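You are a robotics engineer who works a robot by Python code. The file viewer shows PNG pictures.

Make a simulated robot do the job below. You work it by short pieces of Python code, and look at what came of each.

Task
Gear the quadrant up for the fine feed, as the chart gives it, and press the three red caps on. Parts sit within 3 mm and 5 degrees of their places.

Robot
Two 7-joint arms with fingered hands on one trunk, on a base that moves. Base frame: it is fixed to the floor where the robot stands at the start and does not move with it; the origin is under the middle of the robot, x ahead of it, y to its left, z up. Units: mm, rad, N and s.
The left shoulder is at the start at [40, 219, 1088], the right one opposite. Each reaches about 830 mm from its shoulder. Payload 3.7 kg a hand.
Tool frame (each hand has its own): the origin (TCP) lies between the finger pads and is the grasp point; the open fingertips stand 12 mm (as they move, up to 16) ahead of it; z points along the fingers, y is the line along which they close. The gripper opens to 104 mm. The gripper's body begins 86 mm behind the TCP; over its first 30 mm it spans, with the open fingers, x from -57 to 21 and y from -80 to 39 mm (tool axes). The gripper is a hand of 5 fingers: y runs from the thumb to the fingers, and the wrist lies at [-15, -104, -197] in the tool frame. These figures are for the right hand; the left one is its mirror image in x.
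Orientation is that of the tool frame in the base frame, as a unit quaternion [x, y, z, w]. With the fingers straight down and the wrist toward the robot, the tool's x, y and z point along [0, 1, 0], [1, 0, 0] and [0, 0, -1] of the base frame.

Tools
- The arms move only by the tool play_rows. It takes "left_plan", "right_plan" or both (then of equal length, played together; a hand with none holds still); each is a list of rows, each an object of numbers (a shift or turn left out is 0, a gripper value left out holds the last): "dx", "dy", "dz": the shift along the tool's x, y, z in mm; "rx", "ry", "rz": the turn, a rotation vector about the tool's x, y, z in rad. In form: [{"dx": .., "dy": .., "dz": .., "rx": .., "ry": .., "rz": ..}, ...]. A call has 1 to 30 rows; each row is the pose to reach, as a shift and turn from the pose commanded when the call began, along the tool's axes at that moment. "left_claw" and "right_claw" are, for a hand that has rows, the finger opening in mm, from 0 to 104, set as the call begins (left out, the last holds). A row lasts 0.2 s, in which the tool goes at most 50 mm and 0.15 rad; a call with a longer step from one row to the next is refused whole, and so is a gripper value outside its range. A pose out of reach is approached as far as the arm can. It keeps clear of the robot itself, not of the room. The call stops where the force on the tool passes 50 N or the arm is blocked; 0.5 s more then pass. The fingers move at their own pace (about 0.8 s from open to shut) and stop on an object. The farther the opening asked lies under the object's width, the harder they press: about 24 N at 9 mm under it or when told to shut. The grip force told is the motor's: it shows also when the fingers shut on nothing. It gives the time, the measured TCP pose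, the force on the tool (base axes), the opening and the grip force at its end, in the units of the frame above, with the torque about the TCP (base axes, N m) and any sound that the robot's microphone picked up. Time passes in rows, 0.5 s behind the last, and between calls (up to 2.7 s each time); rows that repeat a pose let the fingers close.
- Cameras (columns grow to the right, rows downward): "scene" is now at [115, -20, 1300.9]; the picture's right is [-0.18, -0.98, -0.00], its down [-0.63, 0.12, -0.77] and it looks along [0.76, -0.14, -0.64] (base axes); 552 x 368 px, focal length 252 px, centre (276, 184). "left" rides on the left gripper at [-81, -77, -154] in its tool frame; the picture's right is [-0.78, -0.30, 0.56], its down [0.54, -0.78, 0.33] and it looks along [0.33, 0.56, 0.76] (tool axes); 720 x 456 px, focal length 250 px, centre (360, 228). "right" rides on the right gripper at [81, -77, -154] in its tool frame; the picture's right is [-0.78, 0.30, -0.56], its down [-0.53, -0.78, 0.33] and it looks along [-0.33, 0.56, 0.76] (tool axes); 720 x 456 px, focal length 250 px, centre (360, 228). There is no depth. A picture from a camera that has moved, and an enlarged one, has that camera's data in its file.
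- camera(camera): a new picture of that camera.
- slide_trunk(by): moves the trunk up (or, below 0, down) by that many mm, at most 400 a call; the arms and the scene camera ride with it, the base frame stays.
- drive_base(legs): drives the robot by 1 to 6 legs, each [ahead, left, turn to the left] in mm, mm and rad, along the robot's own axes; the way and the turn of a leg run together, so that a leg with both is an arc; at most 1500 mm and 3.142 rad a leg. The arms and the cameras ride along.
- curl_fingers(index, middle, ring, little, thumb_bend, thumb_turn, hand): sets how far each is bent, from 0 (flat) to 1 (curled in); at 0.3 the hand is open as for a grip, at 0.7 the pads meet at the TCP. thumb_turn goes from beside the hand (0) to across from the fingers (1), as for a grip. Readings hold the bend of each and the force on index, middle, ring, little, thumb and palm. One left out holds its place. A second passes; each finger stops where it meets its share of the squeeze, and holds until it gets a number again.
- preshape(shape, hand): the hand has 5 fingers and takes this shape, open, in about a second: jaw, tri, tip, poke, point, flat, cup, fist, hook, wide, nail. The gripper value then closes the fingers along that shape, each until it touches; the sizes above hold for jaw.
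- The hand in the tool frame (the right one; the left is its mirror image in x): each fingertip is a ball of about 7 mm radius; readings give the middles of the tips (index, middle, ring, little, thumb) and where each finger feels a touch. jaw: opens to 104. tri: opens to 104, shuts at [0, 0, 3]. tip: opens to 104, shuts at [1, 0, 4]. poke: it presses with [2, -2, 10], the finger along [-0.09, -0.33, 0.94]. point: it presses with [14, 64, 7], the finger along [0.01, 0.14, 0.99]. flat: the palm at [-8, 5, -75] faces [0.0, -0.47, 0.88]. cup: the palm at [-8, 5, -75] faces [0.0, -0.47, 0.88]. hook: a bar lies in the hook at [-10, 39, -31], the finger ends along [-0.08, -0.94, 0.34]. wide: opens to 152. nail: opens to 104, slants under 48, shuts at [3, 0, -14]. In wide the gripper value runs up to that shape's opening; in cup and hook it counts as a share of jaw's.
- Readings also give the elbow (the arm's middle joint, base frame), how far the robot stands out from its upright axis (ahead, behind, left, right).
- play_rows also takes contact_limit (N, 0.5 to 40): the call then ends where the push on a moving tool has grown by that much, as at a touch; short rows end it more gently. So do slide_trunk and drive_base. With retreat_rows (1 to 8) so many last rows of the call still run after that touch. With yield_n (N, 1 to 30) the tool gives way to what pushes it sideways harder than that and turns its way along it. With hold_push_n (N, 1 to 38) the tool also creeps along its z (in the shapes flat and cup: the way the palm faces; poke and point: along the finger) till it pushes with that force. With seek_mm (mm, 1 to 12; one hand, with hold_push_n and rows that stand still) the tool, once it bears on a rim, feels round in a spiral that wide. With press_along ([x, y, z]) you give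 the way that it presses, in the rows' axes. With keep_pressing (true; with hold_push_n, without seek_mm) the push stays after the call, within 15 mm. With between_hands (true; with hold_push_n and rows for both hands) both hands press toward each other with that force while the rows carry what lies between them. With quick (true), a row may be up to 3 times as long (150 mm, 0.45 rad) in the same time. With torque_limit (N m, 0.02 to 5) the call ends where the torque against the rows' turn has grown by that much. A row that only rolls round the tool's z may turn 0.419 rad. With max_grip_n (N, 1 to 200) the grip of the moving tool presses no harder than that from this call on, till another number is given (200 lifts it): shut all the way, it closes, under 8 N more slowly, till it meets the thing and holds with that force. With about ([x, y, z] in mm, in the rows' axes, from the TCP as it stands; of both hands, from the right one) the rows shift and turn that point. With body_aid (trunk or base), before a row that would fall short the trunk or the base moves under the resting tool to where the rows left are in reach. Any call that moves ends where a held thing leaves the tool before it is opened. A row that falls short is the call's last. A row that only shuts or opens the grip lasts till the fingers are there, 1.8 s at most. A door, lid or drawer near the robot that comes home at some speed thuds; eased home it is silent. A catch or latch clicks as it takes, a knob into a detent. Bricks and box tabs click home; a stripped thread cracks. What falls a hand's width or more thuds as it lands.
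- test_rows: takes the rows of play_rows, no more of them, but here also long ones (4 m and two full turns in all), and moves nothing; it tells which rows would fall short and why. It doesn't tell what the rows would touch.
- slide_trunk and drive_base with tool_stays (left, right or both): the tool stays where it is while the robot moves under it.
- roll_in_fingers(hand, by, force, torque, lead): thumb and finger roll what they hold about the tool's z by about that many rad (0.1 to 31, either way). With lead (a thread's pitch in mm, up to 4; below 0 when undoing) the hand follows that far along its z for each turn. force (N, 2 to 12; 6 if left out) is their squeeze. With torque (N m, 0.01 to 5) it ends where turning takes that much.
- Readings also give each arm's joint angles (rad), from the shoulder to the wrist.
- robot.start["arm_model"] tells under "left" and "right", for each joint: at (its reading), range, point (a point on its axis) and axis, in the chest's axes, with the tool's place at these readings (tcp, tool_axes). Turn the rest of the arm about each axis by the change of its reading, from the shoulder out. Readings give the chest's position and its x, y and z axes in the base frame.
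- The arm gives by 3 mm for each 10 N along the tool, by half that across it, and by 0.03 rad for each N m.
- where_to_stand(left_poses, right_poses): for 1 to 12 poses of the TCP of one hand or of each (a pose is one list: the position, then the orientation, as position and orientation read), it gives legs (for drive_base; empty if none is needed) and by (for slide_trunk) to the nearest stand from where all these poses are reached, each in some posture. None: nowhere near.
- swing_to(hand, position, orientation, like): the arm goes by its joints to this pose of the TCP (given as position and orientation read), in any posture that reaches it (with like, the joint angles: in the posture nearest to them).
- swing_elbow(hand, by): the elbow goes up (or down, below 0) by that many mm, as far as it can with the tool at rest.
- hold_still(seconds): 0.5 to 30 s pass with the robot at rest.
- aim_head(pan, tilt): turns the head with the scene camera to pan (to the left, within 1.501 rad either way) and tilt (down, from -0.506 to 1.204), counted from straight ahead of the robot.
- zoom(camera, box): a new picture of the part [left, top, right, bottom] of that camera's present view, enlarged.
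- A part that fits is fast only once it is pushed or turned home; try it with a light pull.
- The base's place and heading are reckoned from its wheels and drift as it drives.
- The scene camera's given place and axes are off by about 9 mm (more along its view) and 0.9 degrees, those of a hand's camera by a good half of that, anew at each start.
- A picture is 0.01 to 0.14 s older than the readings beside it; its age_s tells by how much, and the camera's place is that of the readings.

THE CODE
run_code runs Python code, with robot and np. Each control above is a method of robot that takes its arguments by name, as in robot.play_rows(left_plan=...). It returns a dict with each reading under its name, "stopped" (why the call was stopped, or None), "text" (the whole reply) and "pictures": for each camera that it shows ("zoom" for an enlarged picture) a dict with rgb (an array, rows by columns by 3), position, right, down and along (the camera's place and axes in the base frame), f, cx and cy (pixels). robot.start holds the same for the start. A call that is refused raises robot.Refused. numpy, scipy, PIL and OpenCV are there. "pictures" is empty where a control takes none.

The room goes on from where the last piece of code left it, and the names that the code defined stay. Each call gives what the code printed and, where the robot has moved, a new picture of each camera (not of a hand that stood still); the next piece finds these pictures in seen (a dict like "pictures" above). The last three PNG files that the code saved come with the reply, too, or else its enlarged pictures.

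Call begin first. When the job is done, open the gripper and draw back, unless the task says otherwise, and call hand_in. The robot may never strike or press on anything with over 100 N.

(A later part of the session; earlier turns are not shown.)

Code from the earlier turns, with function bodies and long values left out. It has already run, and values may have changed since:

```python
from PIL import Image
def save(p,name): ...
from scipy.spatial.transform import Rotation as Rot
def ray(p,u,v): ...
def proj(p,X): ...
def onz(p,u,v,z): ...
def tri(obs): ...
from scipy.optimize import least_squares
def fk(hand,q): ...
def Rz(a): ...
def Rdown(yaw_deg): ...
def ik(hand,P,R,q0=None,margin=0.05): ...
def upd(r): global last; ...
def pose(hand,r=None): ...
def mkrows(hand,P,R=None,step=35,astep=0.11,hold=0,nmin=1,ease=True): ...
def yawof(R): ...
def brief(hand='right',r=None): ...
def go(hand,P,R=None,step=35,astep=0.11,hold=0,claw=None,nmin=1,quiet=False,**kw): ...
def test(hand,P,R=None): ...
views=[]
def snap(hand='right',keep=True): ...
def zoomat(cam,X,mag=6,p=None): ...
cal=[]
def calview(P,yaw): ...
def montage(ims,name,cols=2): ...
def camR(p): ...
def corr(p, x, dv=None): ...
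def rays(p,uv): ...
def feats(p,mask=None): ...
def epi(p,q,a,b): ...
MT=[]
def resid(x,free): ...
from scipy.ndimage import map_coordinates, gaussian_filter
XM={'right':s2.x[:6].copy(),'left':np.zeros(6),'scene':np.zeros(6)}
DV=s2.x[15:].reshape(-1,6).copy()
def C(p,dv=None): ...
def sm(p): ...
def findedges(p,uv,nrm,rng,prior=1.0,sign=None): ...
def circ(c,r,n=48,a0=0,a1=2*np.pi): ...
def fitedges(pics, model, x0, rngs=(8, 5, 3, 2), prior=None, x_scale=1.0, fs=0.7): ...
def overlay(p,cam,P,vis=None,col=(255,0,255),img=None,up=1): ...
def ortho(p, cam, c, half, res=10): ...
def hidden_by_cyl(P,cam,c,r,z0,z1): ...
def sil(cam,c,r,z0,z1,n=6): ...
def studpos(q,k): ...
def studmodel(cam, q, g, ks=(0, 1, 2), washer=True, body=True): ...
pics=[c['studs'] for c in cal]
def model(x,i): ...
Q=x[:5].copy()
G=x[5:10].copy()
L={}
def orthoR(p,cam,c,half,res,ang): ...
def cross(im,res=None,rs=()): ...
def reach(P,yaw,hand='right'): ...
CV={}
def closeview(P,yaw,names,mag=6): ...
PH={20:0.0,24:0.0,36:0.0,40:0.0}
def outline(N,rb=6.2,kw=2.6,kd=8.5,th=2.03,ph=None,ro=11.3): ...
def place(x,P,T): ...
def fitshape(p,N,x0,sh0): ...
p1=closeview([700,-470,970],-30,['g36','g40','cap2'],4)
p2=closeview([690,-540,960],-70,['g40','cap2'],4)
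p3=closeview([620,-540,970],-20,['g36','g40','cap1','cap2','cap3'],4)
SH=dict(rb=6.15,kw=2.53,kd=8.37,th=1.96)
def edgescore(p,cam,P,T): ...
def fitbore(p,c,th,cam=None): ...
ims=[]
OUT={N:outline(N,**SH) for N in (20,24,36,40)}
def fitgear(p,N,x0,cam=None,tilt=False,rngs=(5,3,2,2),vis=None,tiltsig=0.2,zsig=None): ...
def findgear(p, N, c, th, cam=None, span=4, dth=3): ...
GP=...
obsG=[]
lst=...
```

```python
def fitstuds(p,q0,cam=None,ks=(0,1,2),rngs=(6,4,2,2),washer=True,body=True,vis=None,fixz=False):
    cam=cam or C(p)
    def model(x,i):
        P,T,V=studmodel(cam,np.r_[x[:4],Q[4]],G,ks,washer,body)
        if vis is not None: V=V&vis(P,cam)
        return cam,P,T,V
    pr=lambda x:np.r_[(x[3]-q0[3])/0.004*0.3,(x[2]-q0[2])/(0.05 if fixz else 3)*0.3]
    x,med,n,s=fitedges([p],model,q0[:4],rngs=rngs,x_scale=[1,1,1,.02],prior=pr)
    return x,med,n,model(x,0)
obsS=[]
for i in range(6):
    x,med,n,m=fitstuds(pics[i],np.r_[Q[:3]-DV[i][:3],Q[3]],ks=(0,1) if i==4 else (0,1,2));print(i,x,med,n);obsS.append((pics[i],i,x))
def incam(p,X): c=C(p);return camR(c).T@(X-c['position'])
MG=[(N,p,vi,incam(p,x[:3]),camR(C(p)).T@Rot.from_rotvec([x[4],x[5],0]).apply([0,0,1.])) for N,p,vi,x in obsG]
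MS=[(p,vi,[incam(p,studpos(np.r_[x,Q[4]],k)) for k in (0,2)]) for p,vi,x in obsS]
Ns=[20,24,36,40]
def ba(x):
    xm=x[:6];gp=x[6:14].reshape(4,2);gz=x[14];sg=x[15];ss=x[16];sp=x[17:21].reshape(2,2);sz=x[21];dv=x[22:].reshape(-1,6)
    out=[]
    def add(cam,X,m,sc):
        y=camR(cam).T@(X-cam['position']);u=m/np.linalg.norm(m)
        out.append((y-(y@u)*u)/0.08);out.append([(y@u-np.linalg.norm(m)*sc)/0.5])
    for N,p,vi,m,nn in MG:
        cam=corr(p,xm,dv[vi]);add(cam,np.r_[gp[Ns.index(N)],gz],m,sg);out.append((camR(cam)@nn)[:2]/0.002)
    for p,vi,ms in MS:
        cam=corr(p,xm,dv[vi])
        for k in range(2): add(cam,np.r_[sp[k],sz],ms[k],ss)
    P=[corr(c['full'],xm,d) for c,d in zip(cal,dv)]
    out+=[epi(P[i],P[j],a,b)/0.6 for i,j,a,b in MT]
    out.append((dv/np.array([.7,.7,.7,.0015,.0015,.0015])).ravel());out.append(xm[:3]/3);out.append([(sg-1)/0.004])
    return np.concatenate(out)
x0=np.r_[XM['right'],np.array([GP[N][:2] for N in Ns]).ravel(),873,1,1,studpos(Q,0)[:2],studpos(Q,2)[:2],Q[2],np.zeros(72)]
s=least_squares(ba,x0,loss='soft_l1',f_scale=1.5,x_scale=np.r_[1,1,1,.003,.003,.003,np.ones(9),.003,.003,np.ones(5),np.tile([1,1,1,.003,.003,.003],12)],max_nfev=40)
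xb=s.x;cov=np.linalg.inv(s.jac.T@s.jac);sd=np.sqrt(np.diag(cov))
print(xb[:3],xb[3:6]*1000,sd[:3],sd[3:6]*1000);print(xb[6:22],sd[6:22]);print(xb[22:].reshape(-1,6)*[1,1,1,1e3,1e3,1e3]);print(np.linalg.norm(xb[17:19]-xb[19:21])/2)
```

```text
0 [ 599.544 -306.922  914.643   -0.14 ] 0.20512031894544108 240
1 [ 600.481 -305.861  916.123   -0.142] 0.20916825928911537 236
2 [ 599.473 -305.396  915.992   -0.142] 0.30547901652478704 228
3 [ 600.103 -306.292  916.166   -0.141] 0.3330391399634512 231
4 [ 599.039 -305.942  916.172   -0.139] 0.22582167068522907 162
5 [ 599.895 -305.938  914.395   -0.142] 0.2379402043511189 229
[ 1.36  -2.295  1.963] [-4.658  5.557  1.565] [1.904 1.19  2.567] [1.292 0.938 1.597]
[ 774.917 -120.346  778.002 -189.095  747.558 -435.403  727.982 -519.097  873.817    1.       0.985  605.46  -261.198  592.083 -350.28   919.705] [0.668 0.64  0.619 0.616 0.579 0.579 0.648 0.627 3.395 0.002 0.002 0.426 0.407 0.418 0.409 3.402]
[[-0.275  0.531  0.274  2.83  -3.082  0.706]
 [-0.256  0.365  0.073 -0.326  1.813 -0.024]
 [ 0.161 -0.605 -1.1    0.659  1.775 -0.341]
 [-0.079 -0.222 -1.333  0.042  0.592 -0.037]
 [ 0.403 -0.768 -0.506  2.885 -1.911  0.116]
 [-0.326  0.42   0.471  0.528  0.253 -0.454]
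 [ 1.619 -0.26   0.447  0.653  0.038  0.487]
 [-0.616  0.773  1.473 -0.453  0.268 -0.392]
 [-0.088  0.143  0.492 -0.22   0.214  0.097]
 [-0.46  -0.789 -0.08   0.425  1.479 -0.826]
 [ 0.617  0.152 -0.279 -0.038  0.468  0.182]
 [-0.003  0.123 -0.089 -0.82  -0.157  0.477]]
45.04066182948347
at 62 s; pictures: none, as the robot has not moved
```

```python
XM['right']=xb[:6].copy();DVb=xb[22:].reshape(-1,6).copy()
for i,N in enumerate(Ns): GP[N][:3]=np.r_[xb[6+2*i:8+2*i],xb[14]]
sA,sC=xb[17:19],xb[19:21];d=sA-sC
Q=np.r_[(sA+sC)/2,xb[21],np.arctan2(-d[0],d[1]),45.0];print(Q,np.degrees(Q[3]))
def model(x,i):
    cam=C(pics[i],DVb[i]+np.r_[x[5+3*i:8+3*i],0,0,0])
    return (cam,*studmodel(cam,Q,x[:5],ks=(0,1) if i==4 else (0,1,2)))
x,med,n,s=fitedges(pics,model,np.r_[G*0.985,np.zeros(18)],rngs=(4,3,2,2),prior=lambda x:x[5:]/1.0)
print(x[:5],med);print(x[5:].reshape(-1,3));G=x[:5].copy()
# collar: two views
cv_=[(CV['col1'][0],6),(CV['col1'][1],8)]
X,e=tri([(C(p,DVb[vi]),*uv) for (p,vi),uv in zip(cv_,[(362,269),(347,269)])]);print(X,e)
ims=[cross(ortho(p,C(p,DVb[vi]),X,14,24),24,[6.15,11]) for p,vi in cv_]
X2,e=tri([(C(CV['cap2'][1],DVb[10]),371,240.5),(C(CV['cap2'][2],DVb[11]),353.5,244.5)]);print(X2,e)
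ims+=[cross(ortho(p,C(p,DVb[vi]),X2,14,24),24,[8,10]) for p,vi in [(CV['cap2'][1],10),(CV['cap2'][2],11)]]
montage(ims,'m1.png')
```

```text
[ 598.771 -305.739  919.705   -0.149   45.   ] -8.539561528006248
[ 3.036 34.436  9.608  3.962  5.967] 0.2372109651283566
[[ 0.022 -0.102 -0.036]
 [ 0.074 -0.217 -0.806]
 [ 0.024 -0.017 -0.073]
 [ 0.084 -0.141 -0.341]
 [ 0.183 -0.095 -0.428]
 [ 0.071  0.017 -0.261]]
[ 674.997 -129.163  866.501] [0.1, 0.1]
[ 639.87  -513.487  871.073] [0.2, 0.2]
at 62 s; pictures: m1.png
```

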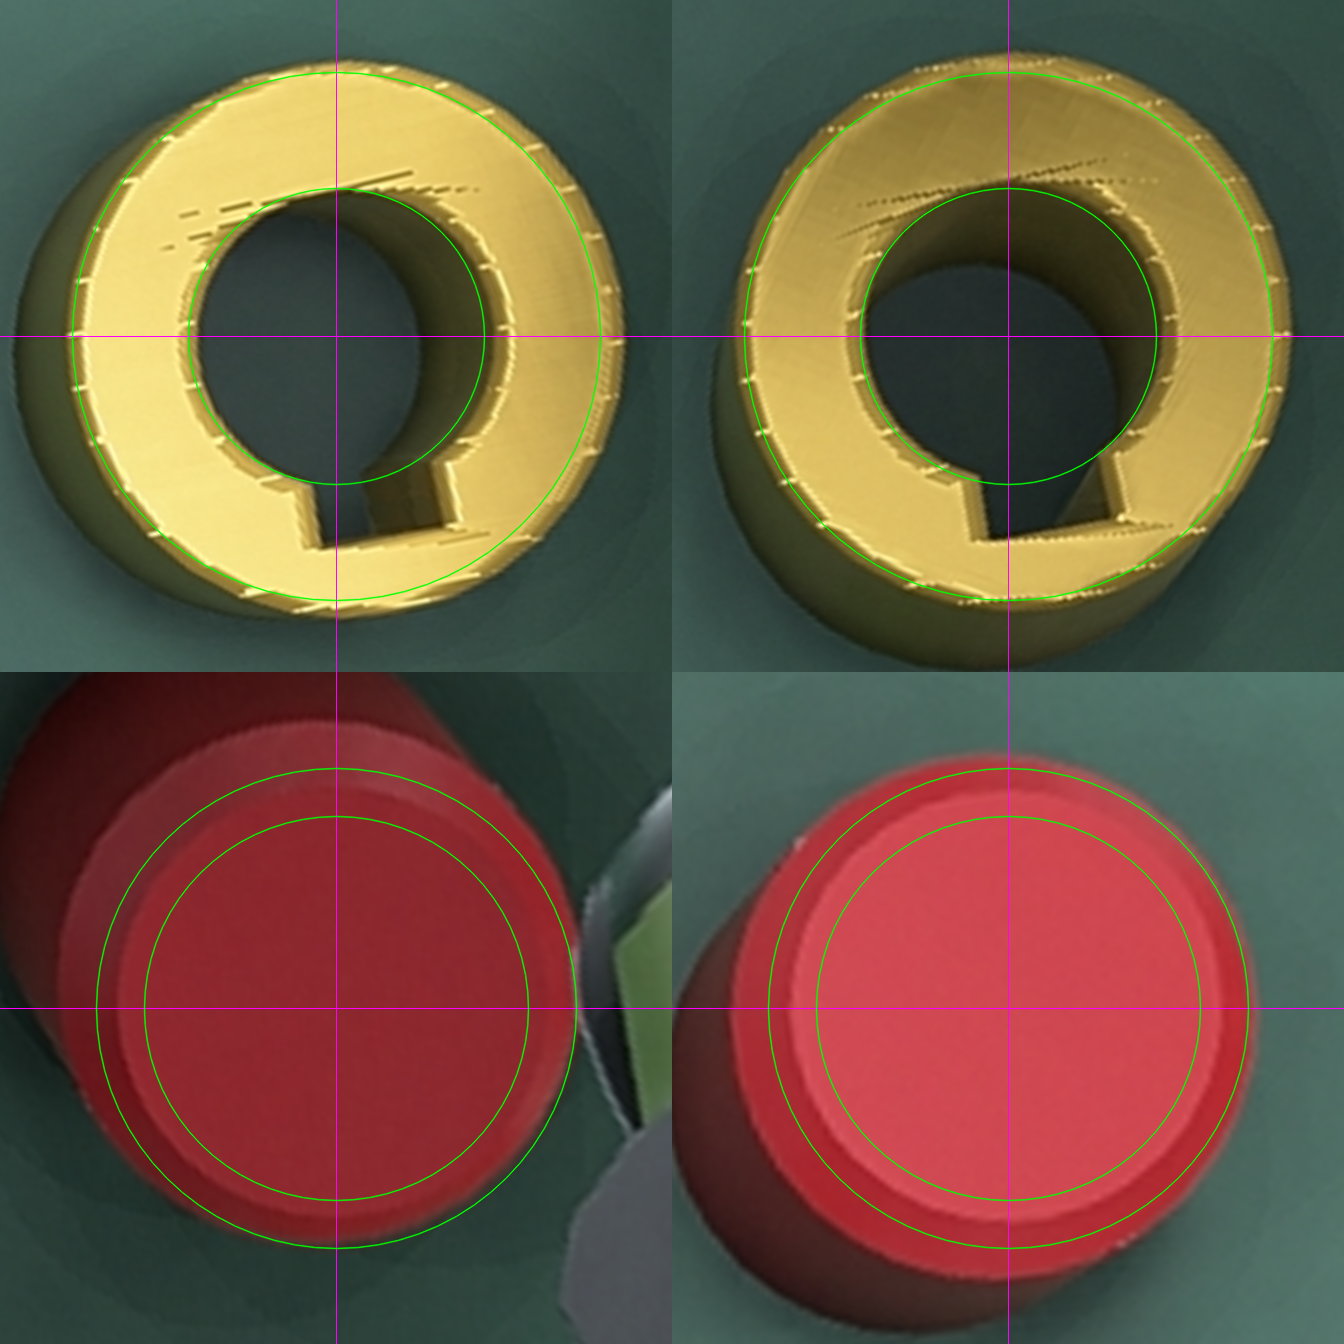

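```python
def collarmodel(x,cam,sh):
    ro,c,H=sh;rb=SH['rb'];kw=SH['kw'];kd=SH['kd']
    R=(Rot.from_rotvec([x[4],x[5],0]).as_matrix() if len(x)>4 else np.eye(3))@Rz(x[3])
    o=R.T@(cam['position']-x[:3]);v=o/np.linalg.norm(o)
    Ps,Ts,Vs=[],[],[]
    def add(P,T,V): Ps.append(P);Ts.append(T);Vs.append(np.broadcast_to(V,len(P)).copy())
    vh=np.linalg.norm(v[:2]);va=v[:2]/vh
    P,T=circ([0,0,-c],ro,64);f=(P[:,:2]@v[:2])/ro;add(P,T,f+v[2]>0.45)
    P,T=circ([0,0,0],ro-c,64);f=(P[:,:2]@v[:2])/(ro-c);add(P,T,(f>0.1)|(f+v[2]<0.15))
    P,T=circ([0,0,-H+c],ro,64);f=(P[:,:2]@v[:2])/ro;add(P,T,f>0.2)
    a0=np.arcsin(kw/rb)+0.2
    P,T=circ([0,0,-c],rb,44,a0,2*np.pi-a0);f=-(P[:,:2]@v[:2])/rb;add(P,T,f+v[2]>0.45)
    P,T=circ([0,0,0],rb+c,44,a0,2*np.pi-a0);f=-(P[:,:2]@v[:2])/(rb+c);add(P,T,(f>0.1)|(f+v[2]<0.15))
    for s_ in(-1,1):
        xs=np.linspace(6.5,kd-0.4,6);f=-s_*v[1]
        add(np.c_[xs,0*xs+s_*kw,0*xs-c],np.tile([1.,0,0],(6,1)),f+v[2]>0.45)
        add(np.c_[xs,0*xs+s_*(kw+c),0*xs],np.tile([1.,0,0],(6,1)),(f>0.1)|(f+v[2]<0.15))
    ys=np.linspace(-kw+.5,kw-.5,8);f=-v[0]
    add(np.c_[0*ys+kd,ys,0*ys-c],np.tile([0,1.,0],(8,1)),f+v[2]>0.45)
    add(np.c_[0*ys+kd+c,ys,0*ys],np.tile([0,1.,0],(8,1)),(f>0.1)|(f+v[2]<0.15))
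    P,T,V=sil({'position':o},[0,0],ro,-H+1.5,-1.5,6);add(P,T,V)
    return np.concatenate(Ps)@R.T+x[:3],np.concatenate(Ts)@R.T,np.concatenate(Vs)
def capmodel(x,cam,sh):
    ro,rt,c,H=sh
    R=(Rot.from_rotvec([x[3],x[4],0]).as_matrix() if len(x)>3 else np.eye(3))
    o=R.T@(cam['position']-x[:3]);v=o/np.linalg.norm(o)
    Ps,Ts,Vs=[],[],[]
    def add(P,T,V): Ps.append(P);Ts.append(T);Vs.append(np.broadcast_to(V,len(P)).copy())
    P,T=circ([0,0,-c],ro,64);f=(P[:,:2]@v[:2])/ro;add(P,T,f*c/(ro-rt)+v[2]>0.35)
    P,T=circ([0,0,0],rt,64);f=(P[:,:2]@v[:2])/rt;add(P,T,f*c/(ro-rt)+v[2]>0.35)
    P,T=circ([0,0,-H],ro,64);f=(P[:,:2]@v[:2])/ro;add(P,T,f>0.1)
    P,T,V=sil({'position':o},[0,0],ro,-H+1,-c-1,8);add(P,T,V)
    return np.concatenate(Ps)@R.T+x[:3],np.concatenate(Ts)@R.T,np.concatenate(Vs)
pp=[p for p,vi in cv_]
def model(x,i):
    cam=C(pp[i],DVb[cv_[i][1]]+np.r_[x[7+3*i:10+3*i],0,0,0]);return (cam,*collarmodel(x[:4],cam,x[4:7]))
x,med,n,s=fitedges(pp,model,np.r_[675,-129.6,867,np.radians(190),11.5,0.55,12,np.zeros(6)],rngs=(4,3,2,1.5,1.5),prior=lambda x:x[7:]/0.15*0.3,x_scale=np.r_[1,1,1,.05,np.ones(9)])
print(x,np.degrees(x[3]),med,n);xcol=x.copy()
def crop(im,p,cam,X,h=110,up=1):
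    u,v=proj(cam,X)*up;u=int(np.clip(u,h*up,im.shape[1]-h*up));v=int(np.clip(v,h*up,im.shape[0]-h*up));return im[v-h*up:v+h*up,u-h*up:u+h*up]
ims=[]
for i in range(2):
    cam,P,T,V=model(x,i);ims.append(crop(overlay(pp[i],cam,P,V,up=3),pp[i],cam,x[:3],100,3))
cc=[(CV['cap2'][1],10),(CV['cap2'][2],11),(CV['cap3'][0],11),(CV['cap1'][0],11)];pc=[p for p,vi in cc]
c3=onz(C(pc[2],DVb[11]),358,253,871);c1=onz(C(pc[3],DVb[11]),336,250,871)
def model(x,i):
    cam=C(pc[i],DVb[cc[i][1]]+(np.r_[x[11:14],0,0,0] if i==0 else 0));c=[x[:3],x[:3],np.r_[x[3:5],x[2]],np.r_[x[5:7],x[2]]][i]
    return (cam,*capmodel(c,cam,x[7:11]))
x,med,n,s=fitedges(pc,model,np.r_[639.9,-513.5,871,c3[:2],c1[:2],10.9,9,1.8,13,0,0,0],rngs=(5,4,3,2,2),prior=lambda x:x[11:]/0.2*0.3)
print(x,med,n);xcap=x.copy()
for i in (0,2):
    cam,P,T,V=model(x,i);ims.append(crop(overlay(pc[i],cam,P,V,up=3),pc[i],cam,P[0],100,3))
montage(ims,'m1.png')
```

```text
[ 674.158 -127.193  877.864    3.348   10.764    0.012   14.457   -0.067   -0.128   -0.305    1.83     0.961    0.306] 191.83374654317745 0.3824290670535801 371
[ 640.022 -513.509  870.814  529.11  -607.366  584.855 -444.218   10.982    8.981    1.987   13.88    -0.001   -0.076   -0.007] 0.09356532720498219 601
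at 62 s; pictures: m1.png
```

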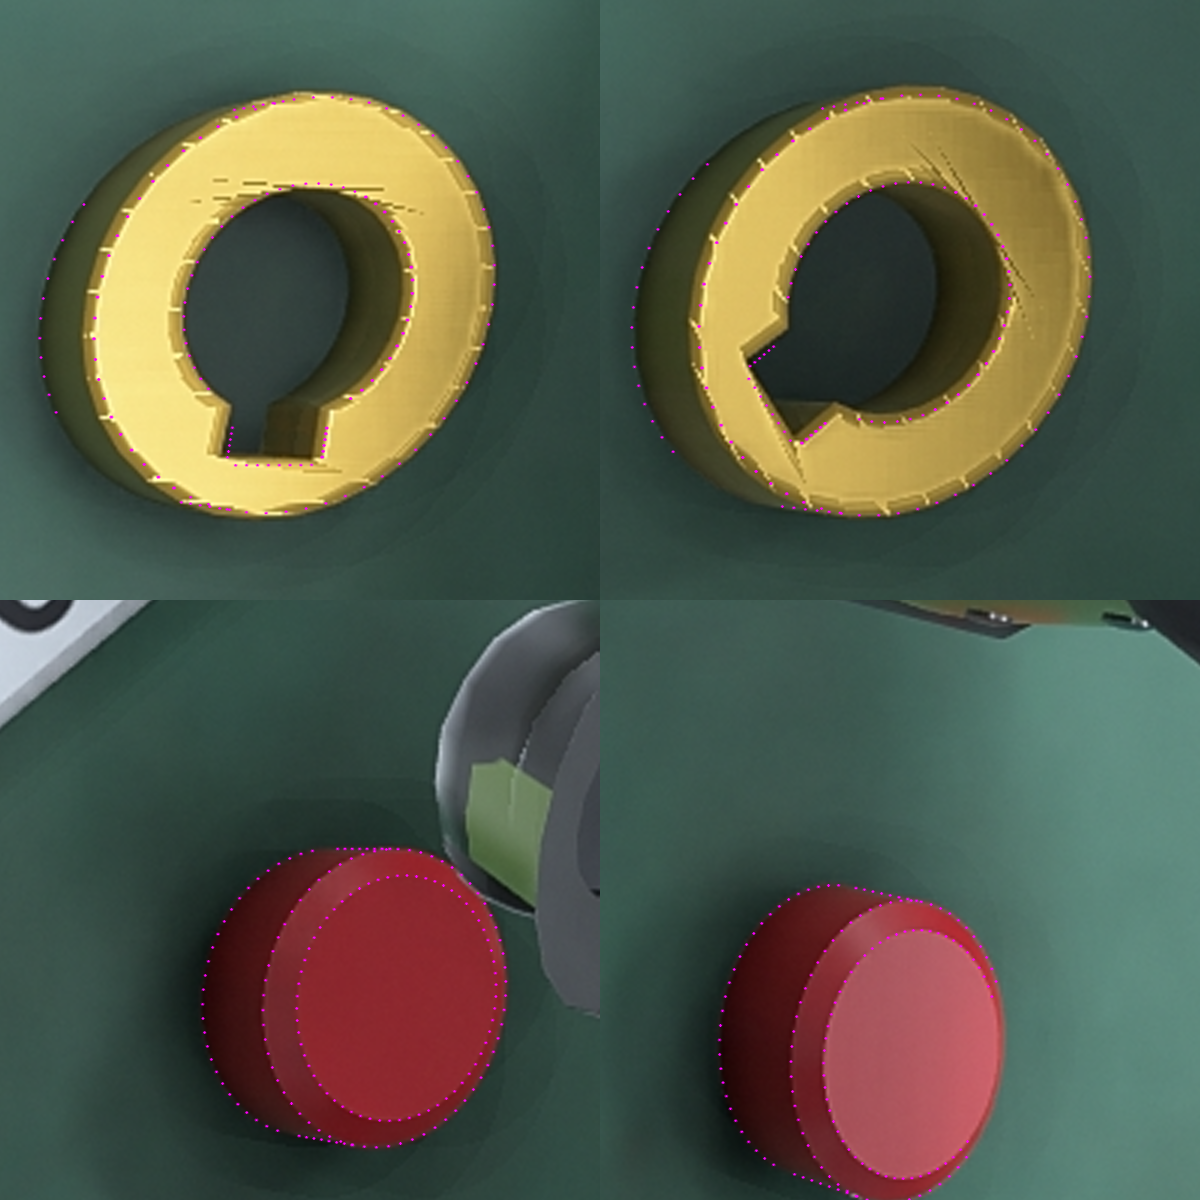

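```python
ZT=856.9;CAP=[11,9,2,14]
CP=[np.r_[xcap[5:7],870.9],np.r_[xcap[:2],870.9],np.r_[xcap[3:5],870.9]]
ims=[]
for i in range(2):
    cam=C(pp[i],DVb[cv_[i][1]]);c=onz(cam,*proj(cam,[675,-129.6,867]),868.9)
    best=max((edgescore(pp[i],cam,*(lambda P,T,V:(P[V],T[V]))(*collarmodel(np.r_[c[0]+dx,c[1]+dy,c[2],np.radians(t)],cam,[ro,.5,12]))),dx,dy,t,ro) for dx in np.arange(-.8,.81,.15) for dy in np.arange(-.8,.81,.15) for t in (189,190.5,192) for ro in (11.1,11.25,11.4,11.55))
    print(best)
    def model(x,j): return (cam,*collarmodel(np.r_[x[0],x[1],868.9,x[2]],cam,x[3:6]))
    x,med,n,s=fitedges([pp[i]],model,[c[0]+best[1],c[1]+best[2],np.radians(best[3]),best[4],.5,12],rngs=(1.5,1.5,1.5),x_scale=[1,1,.05,1,1,1],fs=0.4)
    print(x,np.degrees(x[2]),med,n)
    cam,P,T,V=model(x,0);ims.append(crop(overlay(pp[i],cam,P,V,up=4),pp[i],cam,c,90,4))
montage(ims,'m1.png')
```

```text
(np.float32(9.852967), np.float64(-0.19999999999999996), np.float64(0.10000000000000009), 190.5, 11.4)
[ 674.73  -129.114    3.327   11.459    0.463   13.463] 190.6122383100942 0.16854242754321336 195
(np.float32(8.297219), np.float64(0.10000000000000009), np.float64(0.2500000000000002), 190.5, 11.4)
[ 674.661 -129.116    3.331   11.458    0.446   13.395] 190.84615801751798 0.23008210372950477 195
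at 62 s; pictures: m1.png
```

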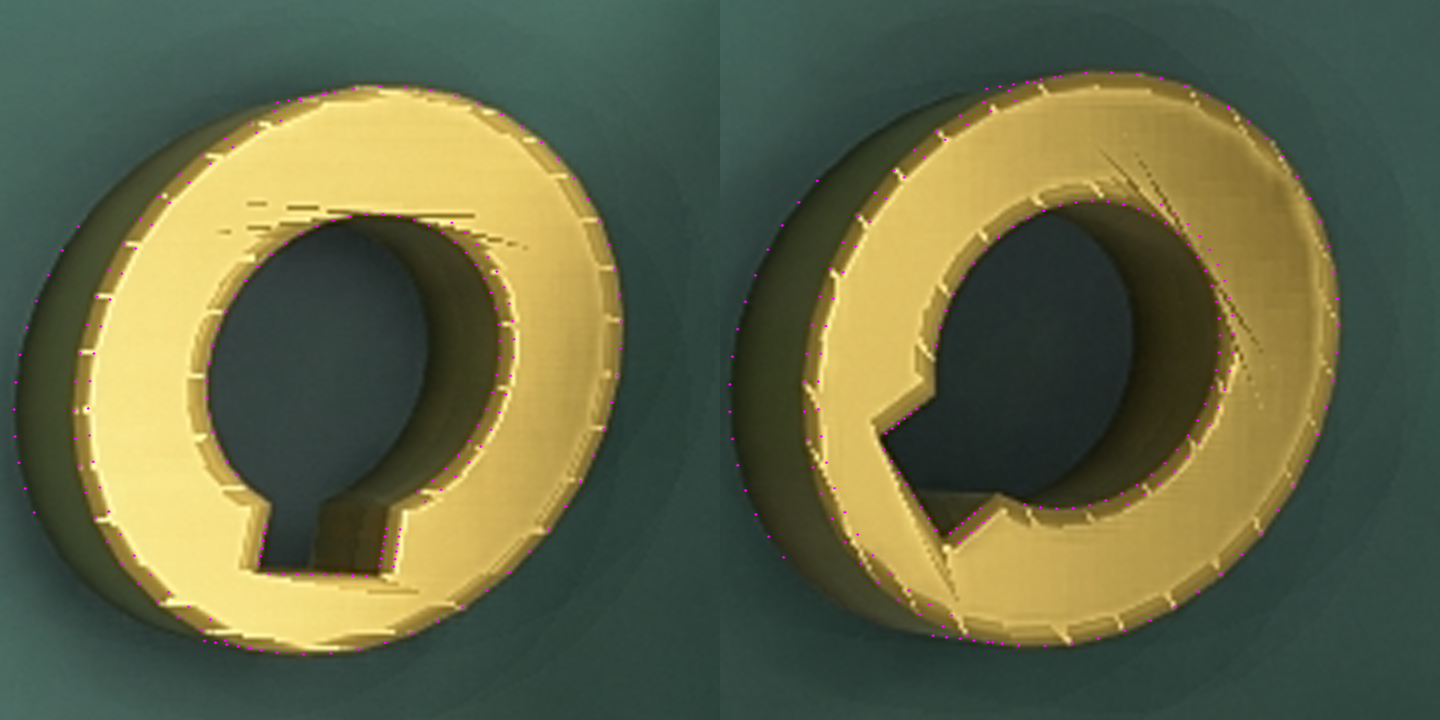

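```python
for v in views: print(v['tR'].T@(v['position']-v['tp']), Rot.from_matrix(v['tR'].T@camR(v)).as_rotvec())
COL=[11.47,0.45,12.5]
def fitcollar(p,x0,cam=None,span=2.0,dth=4,vis=None,freez=False,tilt=False,zsig=1.0):
    cam=cam or C(p);x0=np.array(x0,float)
    def mdl(x):
        P,T,V=collarmodel(x,cam,COL)
        V=V.copy();V[128:192]=False;V[-28:-12]=False
        if vis is not None: V&=vis(P,cam)
        return P,T,V
    x=x0.copy()
    for st,sp,ts in [(0.4,span,[0]),(0.12,0.4,[0]),(1,0,np.arange(-dth,dth+.1,.5)),(0.1,0.2,[0])]:
        cand=[]
        for t in ts:
            xx=x.copy();xx[3]+=np.radians(t);P,T,V=mdl(xx);P,T=P[V],T[V]
            for dx in np.arange(-sp,sp+1e-6,st):
                for dy in np.arange(-sp,sp+1e-6,st): cand.append((edgescore(p,cam,P+[dx,dy,0],T),dx,dy,t))
        b=max(cand);x[0]+=b[1];x[1]+=b[2];x[3]+=np.radians(b[3])
    if tilt and len(x)==4: x=np.r_[x,0,0]
    xi=x.copy()
    pr=lambda x:np.r_[(x[2]-xi[2])/(zsig if freez else 0.01)*0.3,(x[4:]-xi[4:])/(0.05 if tilt else 1e-4)*0.3]
    x,med,n,s=fitedges([p],lambda x,i:(cam,*mdl(x)),x,rngs=(2,2,1.5,1.5),prior=pr,x_scale=[1,1,1,.05,.05,.05][:len(x)],fs=0.4)
    return x,med,n,(cam,*mdl(x))
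def show(p,ms,name='m1.png',up=2):
    im=None
    for m,col in zip(ms,[(255,0,255),(0,255,0),(0,200,255),(255,255,0)]): im=overlay(p,m[0],m[1],m[3],col=col,img=im,up=up)
    if name: Image.fromarray(im).save(name)
    return im
go('right',[660,-330,990],Rdown(-10))
go('right',[675,-129,960],Rdown(2),claw=42)
go('right',[674,-129,900],Rdown(2),step=20,hold=2)
upd(robot.hold_still(seconds=0.5));brief()
z=zoomat('right',[674.7,-129.1,868.9],6)
x,med,n,m=fitcollar(z,[674.7,-129.1,868.9,np.radians(190.7)],span=3);print(x,np.degrees(x[3]),med,n)
show(z,[m])
```

```text
[  81.103  -75.905 -154.142] [-0.672  0.669  2.512]
[  81.729  -75.812 -154.044] [-0.676  0.667  2.509]
[  81.273  -75.065 -153.172] [-0.675  0.673  2.507]
[  81.897  -77.597 -155.385] [-0.674  0.673  2.504]
[  80.781  -76.61  -155.354] [-0.673  0.673  2.506]
[  80.733  -77.221 -154.701] [-0.674  0.673  2.505]
[  79.254  -77.871 -153.802] [-0.675  0.674  2.503]
[  81.537  -78.351 -154.472] [-0.678  0.673  2.503]
[  80.149  -77.067 -152.903] [-0.673  0.673  2.502]
[  80.916  -76.984 -153.961] [-0.675  0.672  2.505]
[  82.974  -76.889 -155.519] [-0.674  0.673  2.505]
[  80.258  -77.804 -154.644] [-0.671  0.672  2.508]
[  81.174  -76.28  -153.96 ] [-0.672  0.671  2.507]
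right p [ 662.  -331.5  990.9] yaw -10.3 z-ax [-0.2  0.1] F [0.7, 1.0, 0.4] T [-0.03, 0.04, 0.01] gap 59.9 grip 0.0 stop None
right p [ 674.2 -125.5  959.7] yaw 2.1 z-ax [-0.1 -0.1] F [0.5, 0.4, 0.2] T [0.02, -0.04, -0.01] gap 42.5 grip 0.1 stop None
right p [ 673.6 -129.   900.1] yaw 2.1 z-ax [-0.1 -0.1] F [-0.3, -1.2, -0.6] T [0.0, -0.02, -0.03] gap 42.5 grip 0.1 stop None
right p [ 673.6 -129.2  900.1] yaw 2.1 z-ax [-0.1 -0.1] F [0.6, -0.5, 0.3] T [0.02, -0.02, 0.01] gap 42.5 grip 0.1 stop None
[ 675.137 -129.89   868.901    3.331] 190.8466536883488 0.29147856981723963 124
at 68 s; pictures: scene, right, m1.png
```

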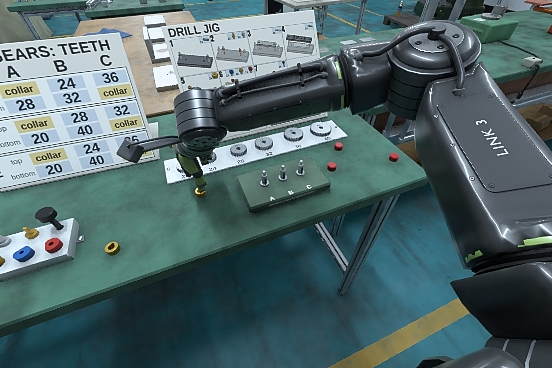

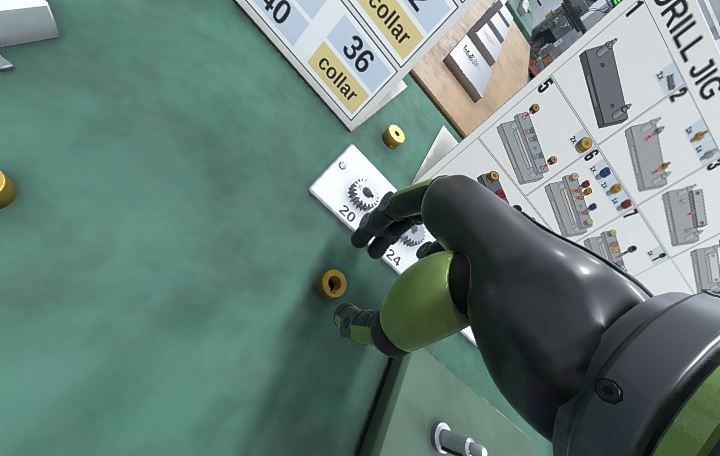

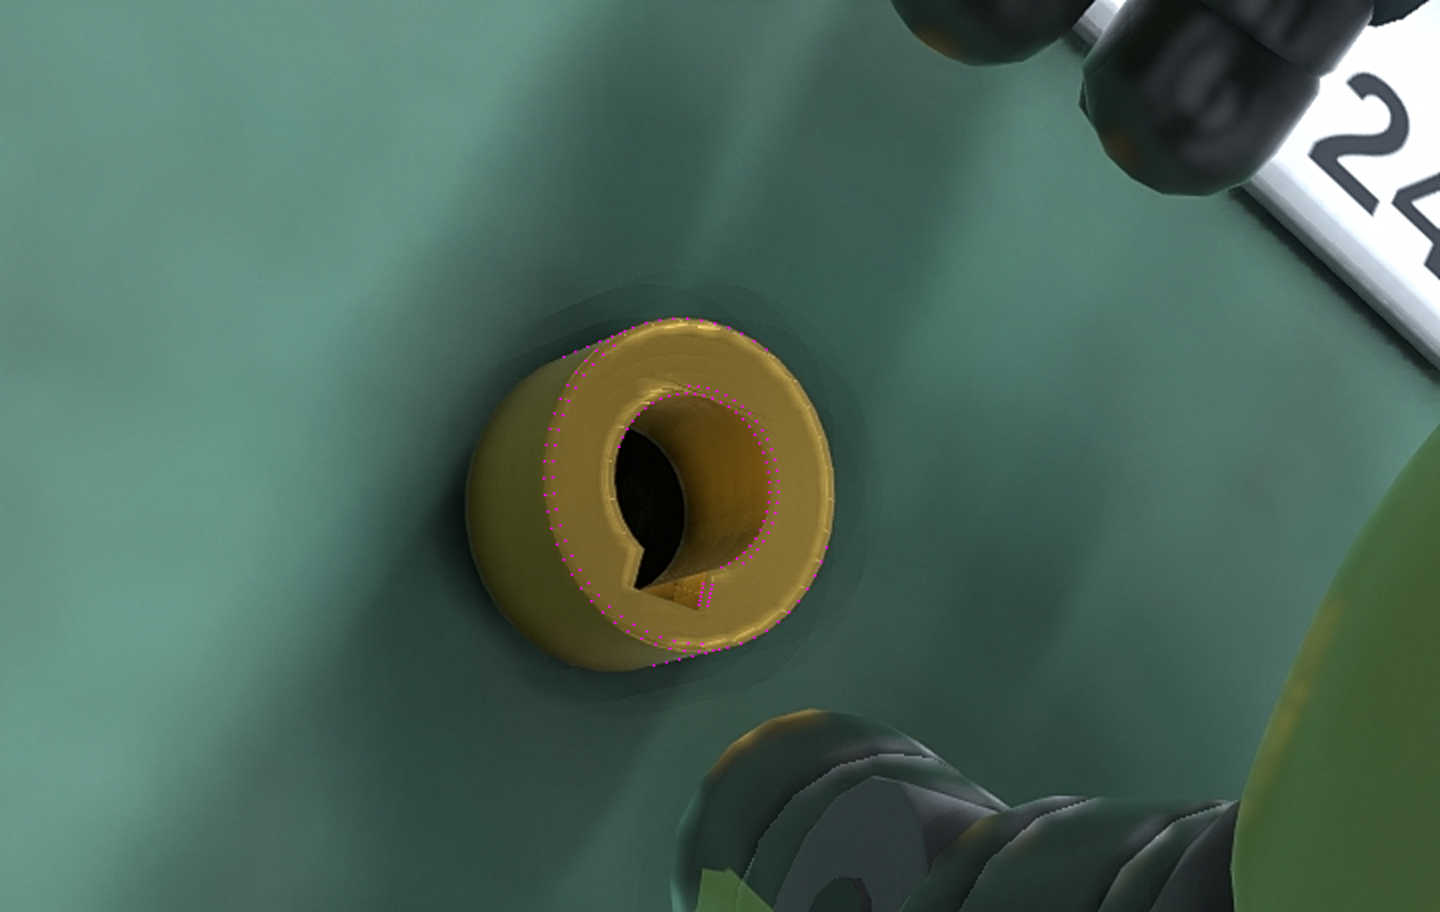

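```python
MR=Rot.from_matrix([v['tR'].T@camR(v) for v in views]).mean().as_matrix();MP=np.mean([v['tR'].T@(v['position']-v['tp']) for v in views],0);print(MP)
def toolof(p):
    R=camR(p)@MR.T;return np.array(p['position'])-R@MP,R
def collarmodel(x,cam,sh):
    ro,c,H=sh;rb=SH['rb'];kw=SH['kw'];kd=SH['kd']
    R=(Rot.from_rotvec([x[4],x[5],0]).as_matrix() if len(x)>4 else np.eye(3))@Rz(x[3])
    o=R.T@(cam['position']-x[:3]);v=o/np.linalg.norm(o)
    Ps,Ts,Vs=[],[],[]
    def add(P,T,V): Ps.append(P);Ts.append(T);Vs.append(np.broadcast_to(V,len(P)).copy())
    P,T=circ([0,0,-c],ro,64);f=(P[:,:2]@v[:2])/ro;add(P,T,f+v[2]>0.)
    P,T=circ([0,0,0],ro-c,64);f=(P[:,:2]@v[:2])/(ro-c);add(P,T,(f>0.2)|(f+v[2]<=0))
    P,T=circ([0,0,-H+c],ro,64);f=(P[:,:2]@v[:2])/ro;add(P,T,f>0.1)
    a0=np.arcsin(kw/rb)+0.15
    P,T=circ([0,0,-c],rb,44,a0,2*np.pi-a0);f=-(P[:,:2]@v[:2])/rb;add(P,T,f+v[2]>0)
    P,T=circ([0,0,0],rb+c,44,a0,2*np.pi-a0);f=-(P[:,:2]@v[:2])/(rb+c);add(P,T,(f>0.2)|(f+v[2]<=0))
    P,T=circ([0,0,-H+c],rb,44,a0,2*np.pi-a0);add(P,T,np.linalg.norm(P[:,:2]+v[:2]/v[2]*(H-2*c),axis=1)<rb-.6)
    for s_ in(-1,1):
        xs=np.linspace(6.4,kd-0.4,7);f=-s_*v[1]
        add(np.c_[xs,0*xs+s_*kw,0*xs-c],np.tile([1.,0,0],(7,1)),f+v[2]>0)
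        add(np.c_[xs,0*xs+s_*(kw+c),0*xs],np.tile([1.,0,0],(7,1)),(f>0.2)|(f+v[2]<=0))
    ys=np.linspace(-kw+.3,kw-.3,10)
    add(np.c_[0*ys+kd,ys,0*ys],np.tile([0,1.,0],(10,1)),True)
    P,T,V=sil({'position':o},[0,0],ro,-H+1.5,-1.5,6);add(P,T,V)
    return np.concatenate(Ps)@R.T+x[:3],np.concatenate(Ts)@R.T,np.concatenate(Vs)
def fitcollar(p,x0,cam=None,span=2.0,dth=4,vis=None,freez=False,tilt=False,zsig=1.0):
    cam=cam or C(p);x0=np.array(x0,float)
    def mdl(x):
        P,T,V=collarmodel(x,cam,COL)
        if vis is not None: V=V&vis(P,cam)
        return P,T,V
    x=x0.copy()
    for st,sp,ts in [(0.3,span,[0]),(0.1,0.3,[0]),(1,0,np.arange(-dth,dth+.1,.5)),(0.1,0.2,[0])]:
        cand=[]
        for t in ts:
            xx=x.copy();xx[3]+=np.radians(t);P,T,V=mdl(xx);P,T=P[V],T[V]
            for dx in np.arange(-sp,sp+1e-6,st):
                for dy in np.arange(-sp,sp+1e-6,st): cand.append((edgescore(p,cam,P+[dx,dy,0],T),dx,dy,t))
        b=max(cand);x[0]+=b[1];x[1]+=b[2];x[3]+=np.radians(b[3])
    if tilt and len(x)==4: x=np.r_[x,0,0]
    xi=x.copy()
    pr=lambda x:np.r_[(x[2]-xi[2])/(zsig if freez else 0.01)*0.3,(x[4:]-xi[4:])/(0.05 if tilt else 1e-4)*0.3]
    x,med,n,s=fitedges([p],lambda x,i:(cam,*mdl(x)),x,rngs=(3,2,2,1.5,1.5) if tilt else (2,2,1.5,1.5),prior=pr,x_scale=[1,1,1,.05,.05,.05][:len(x)],fs=0.4)
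    return x,med,n,(cam,*mdl(x))
cam=C(z)
xx,med,n,s=fitedges([z],lambda y,i:(cam,*collarmodel(np.r_[y[0],y[1],868.9,y[2]],cam,y[3:6])),[x[0],x[1],x[3],11.47,.45,12],rngs=(3,2,1.5,1.5),x_scale=[1,1,.05,1,1,1],fs=0.4);print(xx,med,n)
COL=[11.47,0.45,float(xx[5])]
x,med,n,m=fitcollar(z,x,freez=True,tilt=True);print(x,np.degrees(x[3:]),med,n);show(z,[m],'m2.png')
x,med,n,m=fitcollar(z,np.r_[x[:2],868.9,x[3]]);print(x)
def rel(d,dyaw=0,hand='right',step=10,astep=0.1,hold=0,claw=None,rv=None,quiet=False,**kw):
    p0,r0=pose(hand);dd=r0.T@np.asarray(d,float);w=r0.T@(np.array([0,0,np.radians(dyaw)]) if rv is None else np.asarray(rv))
    n=max(1,int(np.ceil(np.linalg.norm(dd)/step-1e-6)),int(np.ceil(np.linalg.norm(w)/astep)))
    rows=[dict(zip(['dx','dy','dz','rx','ry','rz'],map(float,np.r_[dd,w]*(i+1)/n))) for i in range(n)]
    rows+=[rows[-1]]*hold
    a={hand+'_plan':rows}
    if claw is not None: a[hand+'_claw']=claw
    r=upd(robot.play_rows(**a,**kw))
    if not quiet or r.get('stopped'): brief(hand,r)
    if hand+'_mean force' in r and not quiet: print('   meanF',r[hand+'_mean force'])
    snd=[l for l in r['text'].split('\n') if 'sound' in l.lower() or 'heard' in l.lower()]
    if snd: print('   ',snd)
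    return r
tp,tR=toolof(z);print('virtual tcp',tp)
d=x[:3]-tp-tR@np.array([0,1.0,0]);print(d)
r=rel([d[0],d[1],-20],step=7)
r=rel([0,0,-16],step=1.0,contact_limit=3)
print(r['text'])
```

```text
[  81.06   -76.881 -154.312]
[ 675.086 -129.861    3.329   11.48     0.317   11.632] 0.3257603983970907 195
[ 674.804 -129.612  869.634    3.328    0.007   -0.001] [190.661   0.391  -0.054] 0.36819664400801716 190
[ 675.137 -129.899  868.903    3.33 ]
virtual tcp [ 674.859 -130.786  900.361]
[ -0.721   0.852 -31.455]
right p [ 673.9 -128.6  879.9] yaw 2.1 z-ax [-0.1 -0.1] F [0.7, 0.1, 0.0] T [-0.03, 0.04, -0.06] gap 42.5 grip 0.1 stop None
right p [ 674.5 -128.8  863.9] yaw 2.1 z-ax [-0.1 -0.1] F [-0.7, 0.0, -0.2] T [0.03, -0.01, -0.02] gap 42.5 grip 0.1 stop None
clock: 72.2
left_position: [520.0, 200.0, 1151.2]
left_orientation: [0.766, 0.643, -0.001, 0.001]
left_ft_force: [0.6, 0.5, -0.4]
left_wrist_torque: [-0.02, 0.0, -0.01]
left_finger_gap: 103.5
left_grasp_force: 0.1
left_shape: jaw
left_bend: [0.3, 0.3, 0.3, 0.3, 0.3, 0.97]
left_finger forces: [0.1, 0.1, 0.0, 0.1, 0.0, 0.0]
left_fingertips: [[-5.3, 57.8, 2.7], [10.6, 59.4, 4.1], [27.4, 60.6, -0.3], [43.5, 56.5, -19.1], [0.0, -58.7, 1.3]]
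left_joint angles: [2.304, 1.258, -1.297, 2.147, 1.791, -1.855, 0.93]
left_elbow: [362.6, 460.1, 1168.6]
right_position: [674.5, -128.8, 863.9]
right_orientation: [0.694, 0.72, -0.001, 0.0]
right_ft_force: [-0.7, 0.0, -0.2]
right_wrist_torque: [0.03, -0.01, -0.02]
right_finger_gap: 42.5
right_grasp_force: 0.1
right_shape: tri
right_bend: [0.54, 0.54, 0.95, 0.96, 0.53, 1.0]
right_finger forces: [0.0, 0.0, 0.0, 0.0, 0.0, 0.0]
right_fingertips: [[9.3, 27.8, 3.7], [-8.6, 27.3, 3.5], [-25.0, -6.7, -55.1], [-35.4, -7.7, -62.3], [1.1, -29.0, 2.5]]
right_joint angles: [1.765, 0.349, -1.902, 1.693, 1.075, -1.049, 1.335]
right_elbow: [424.7, -393.0, 1139.8]
right joints allow a turn about the tool's z of: [2.094, -2.269]
trunk travel left (down, up): [-325.0, 146.0]
robot x, y, heading: [148.4, -25.8, -0.179]
stands out: [603.0, 386.0, 586.0, 376.0]
chest position: [150.9, -24.4, 1087.3]
chest axes: [[0.9832, -0.1825, -0.0014], [0.1825, 0.9832, -0.0013], [0.0016, 0.0011, 1.0]]
head pan, tilt: [-0.351, 0.801]
at 72 s; pictures: scene, right, m2.png
```

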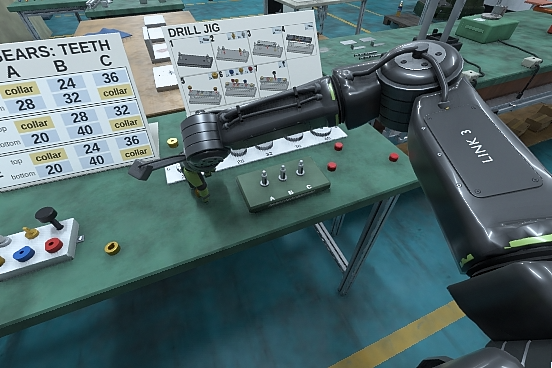

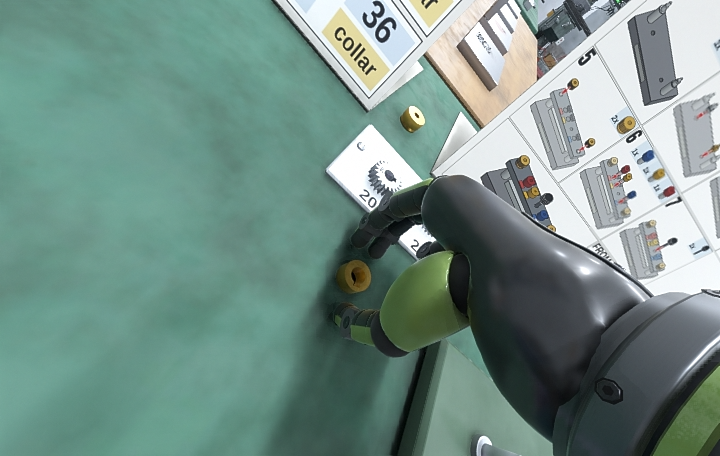

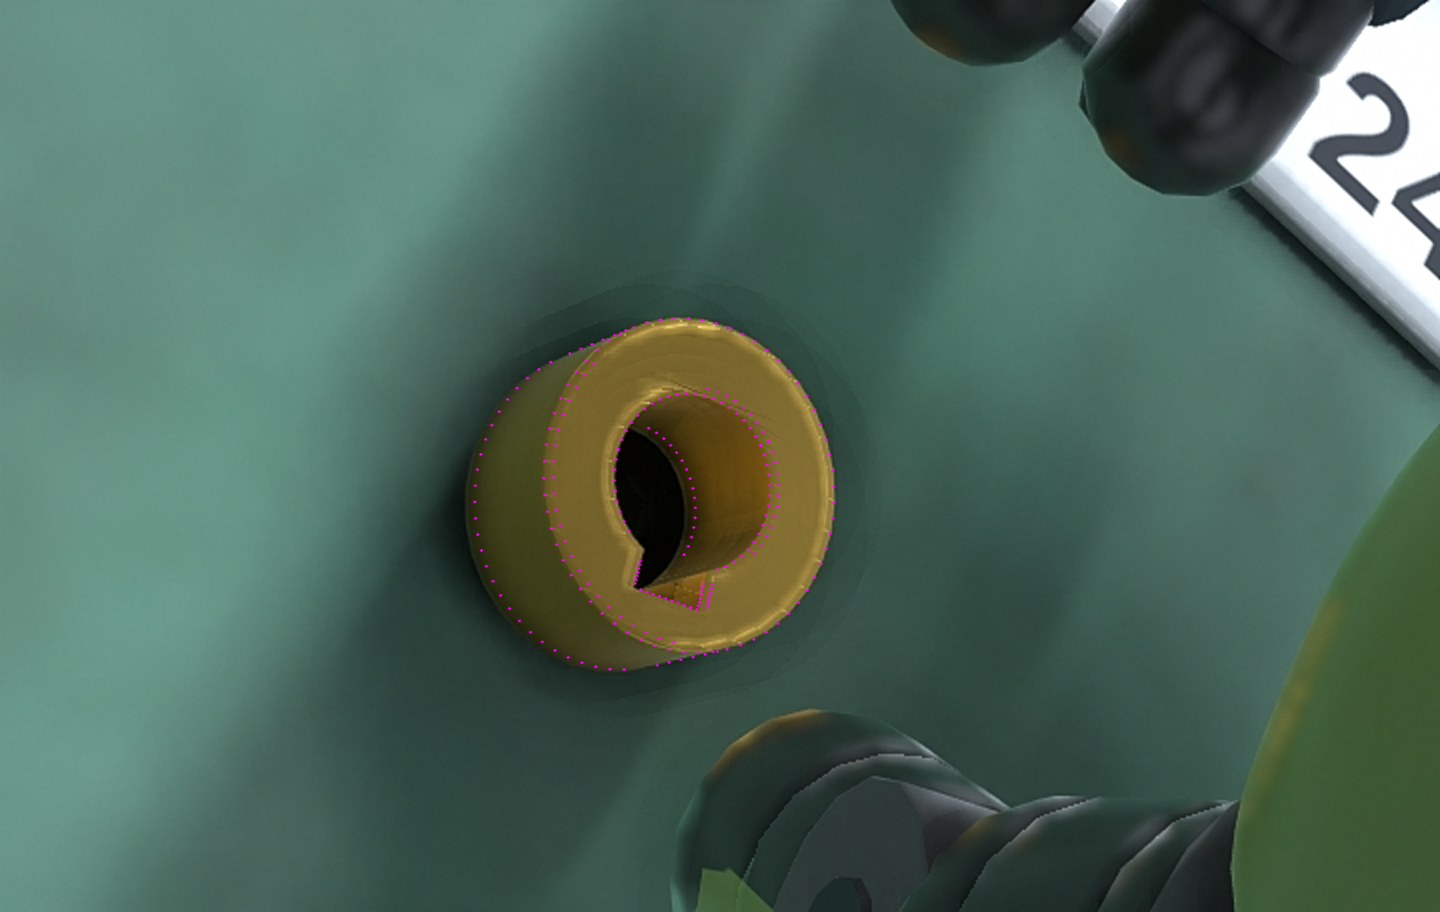

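```python
r=rel([0,0,-8],step=0.5,contact_limit=2.5)
print(r['right_finger forces'],r['right_fingertips'],[l for l in r['text'].split('\n') if 'touch' in l or 'stop' in l])
r=upd(robot.hold_still(seconds=0.5));brief();print(r['right_mean force'])
z=zoomat('right',[674.7,-129.1,868.9],6);print('virt',toolof(z)[0])
cam=C(z)
COL=[11.47,0.45,13.2]
x,med,n,m=fitcollar(z,[674.7,-129.1,868.9,np.radians(190.7)],span=2);print(x,np.degrees(x[3]),med,n)
xx,med,n,s=fitedges([z],lambda y,i:(cam,*collarmodel(np.r_[y[0],y[1],868.9,y[2]],cam,y[3:6])),[x[0],x[1],x[3],11.47,.45,13.2],rngs=(3,2,1.5,1.5),x_scale=[1,1,.05,1,1,1],fs=0.4);print(xx,med,n)
show(z,[m])
```

```text
right p [ 673.8 -129.   863.4] yaw 2.1 z-ax [-0.1 -0.1] F [-0.6, -0.4, 1.3] T [0.02, -0.01, -0.03] gap 42.9 grip 0.0 stop stopped in row 9 (right hand): the force on the tool changed by as much as was asked; the commanded pose now lies on the row's line, as far along as the tool got
[0.8, 0.0, 0.0, 0.0, 0.0, 0.0] [[9.3, 27.8, 3.7], [-8.6, 27.3, 3.5], [-25.0, -6.7, -55.1], [-35.4, -7.7, -62.3], [1.1, -29.0, 2.5]] ['right_touch: [[13.1, 28.7, 12.7], -, -, -, -]', "stopped in row 9 (right hand): the force on the tool changed by as much as was asked; the commanded pose now lies on the row's line, as far along as the tool got"]
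right p [ 673.8 -128.9  863.4] yaw 2.1 z-ax [-0.1 -0.1] F [0.4, 0.2, 1.2] T [0.02, 0.03, -0.04] gap 42.9 grip 0.0 stop None
[0.01, -0.01, 0.4]
virt [ 675.126 -129.146  862.228]
[ 675.873 -128.382  868.904    3.33 ] 190.81663014482535 0.28004029151359355 180
[ 675.641 -128.161    3.329   11.428   -0.003   12.587] 0.16540237262613056 217
at 75 s; pictures: scene, m1.png
```

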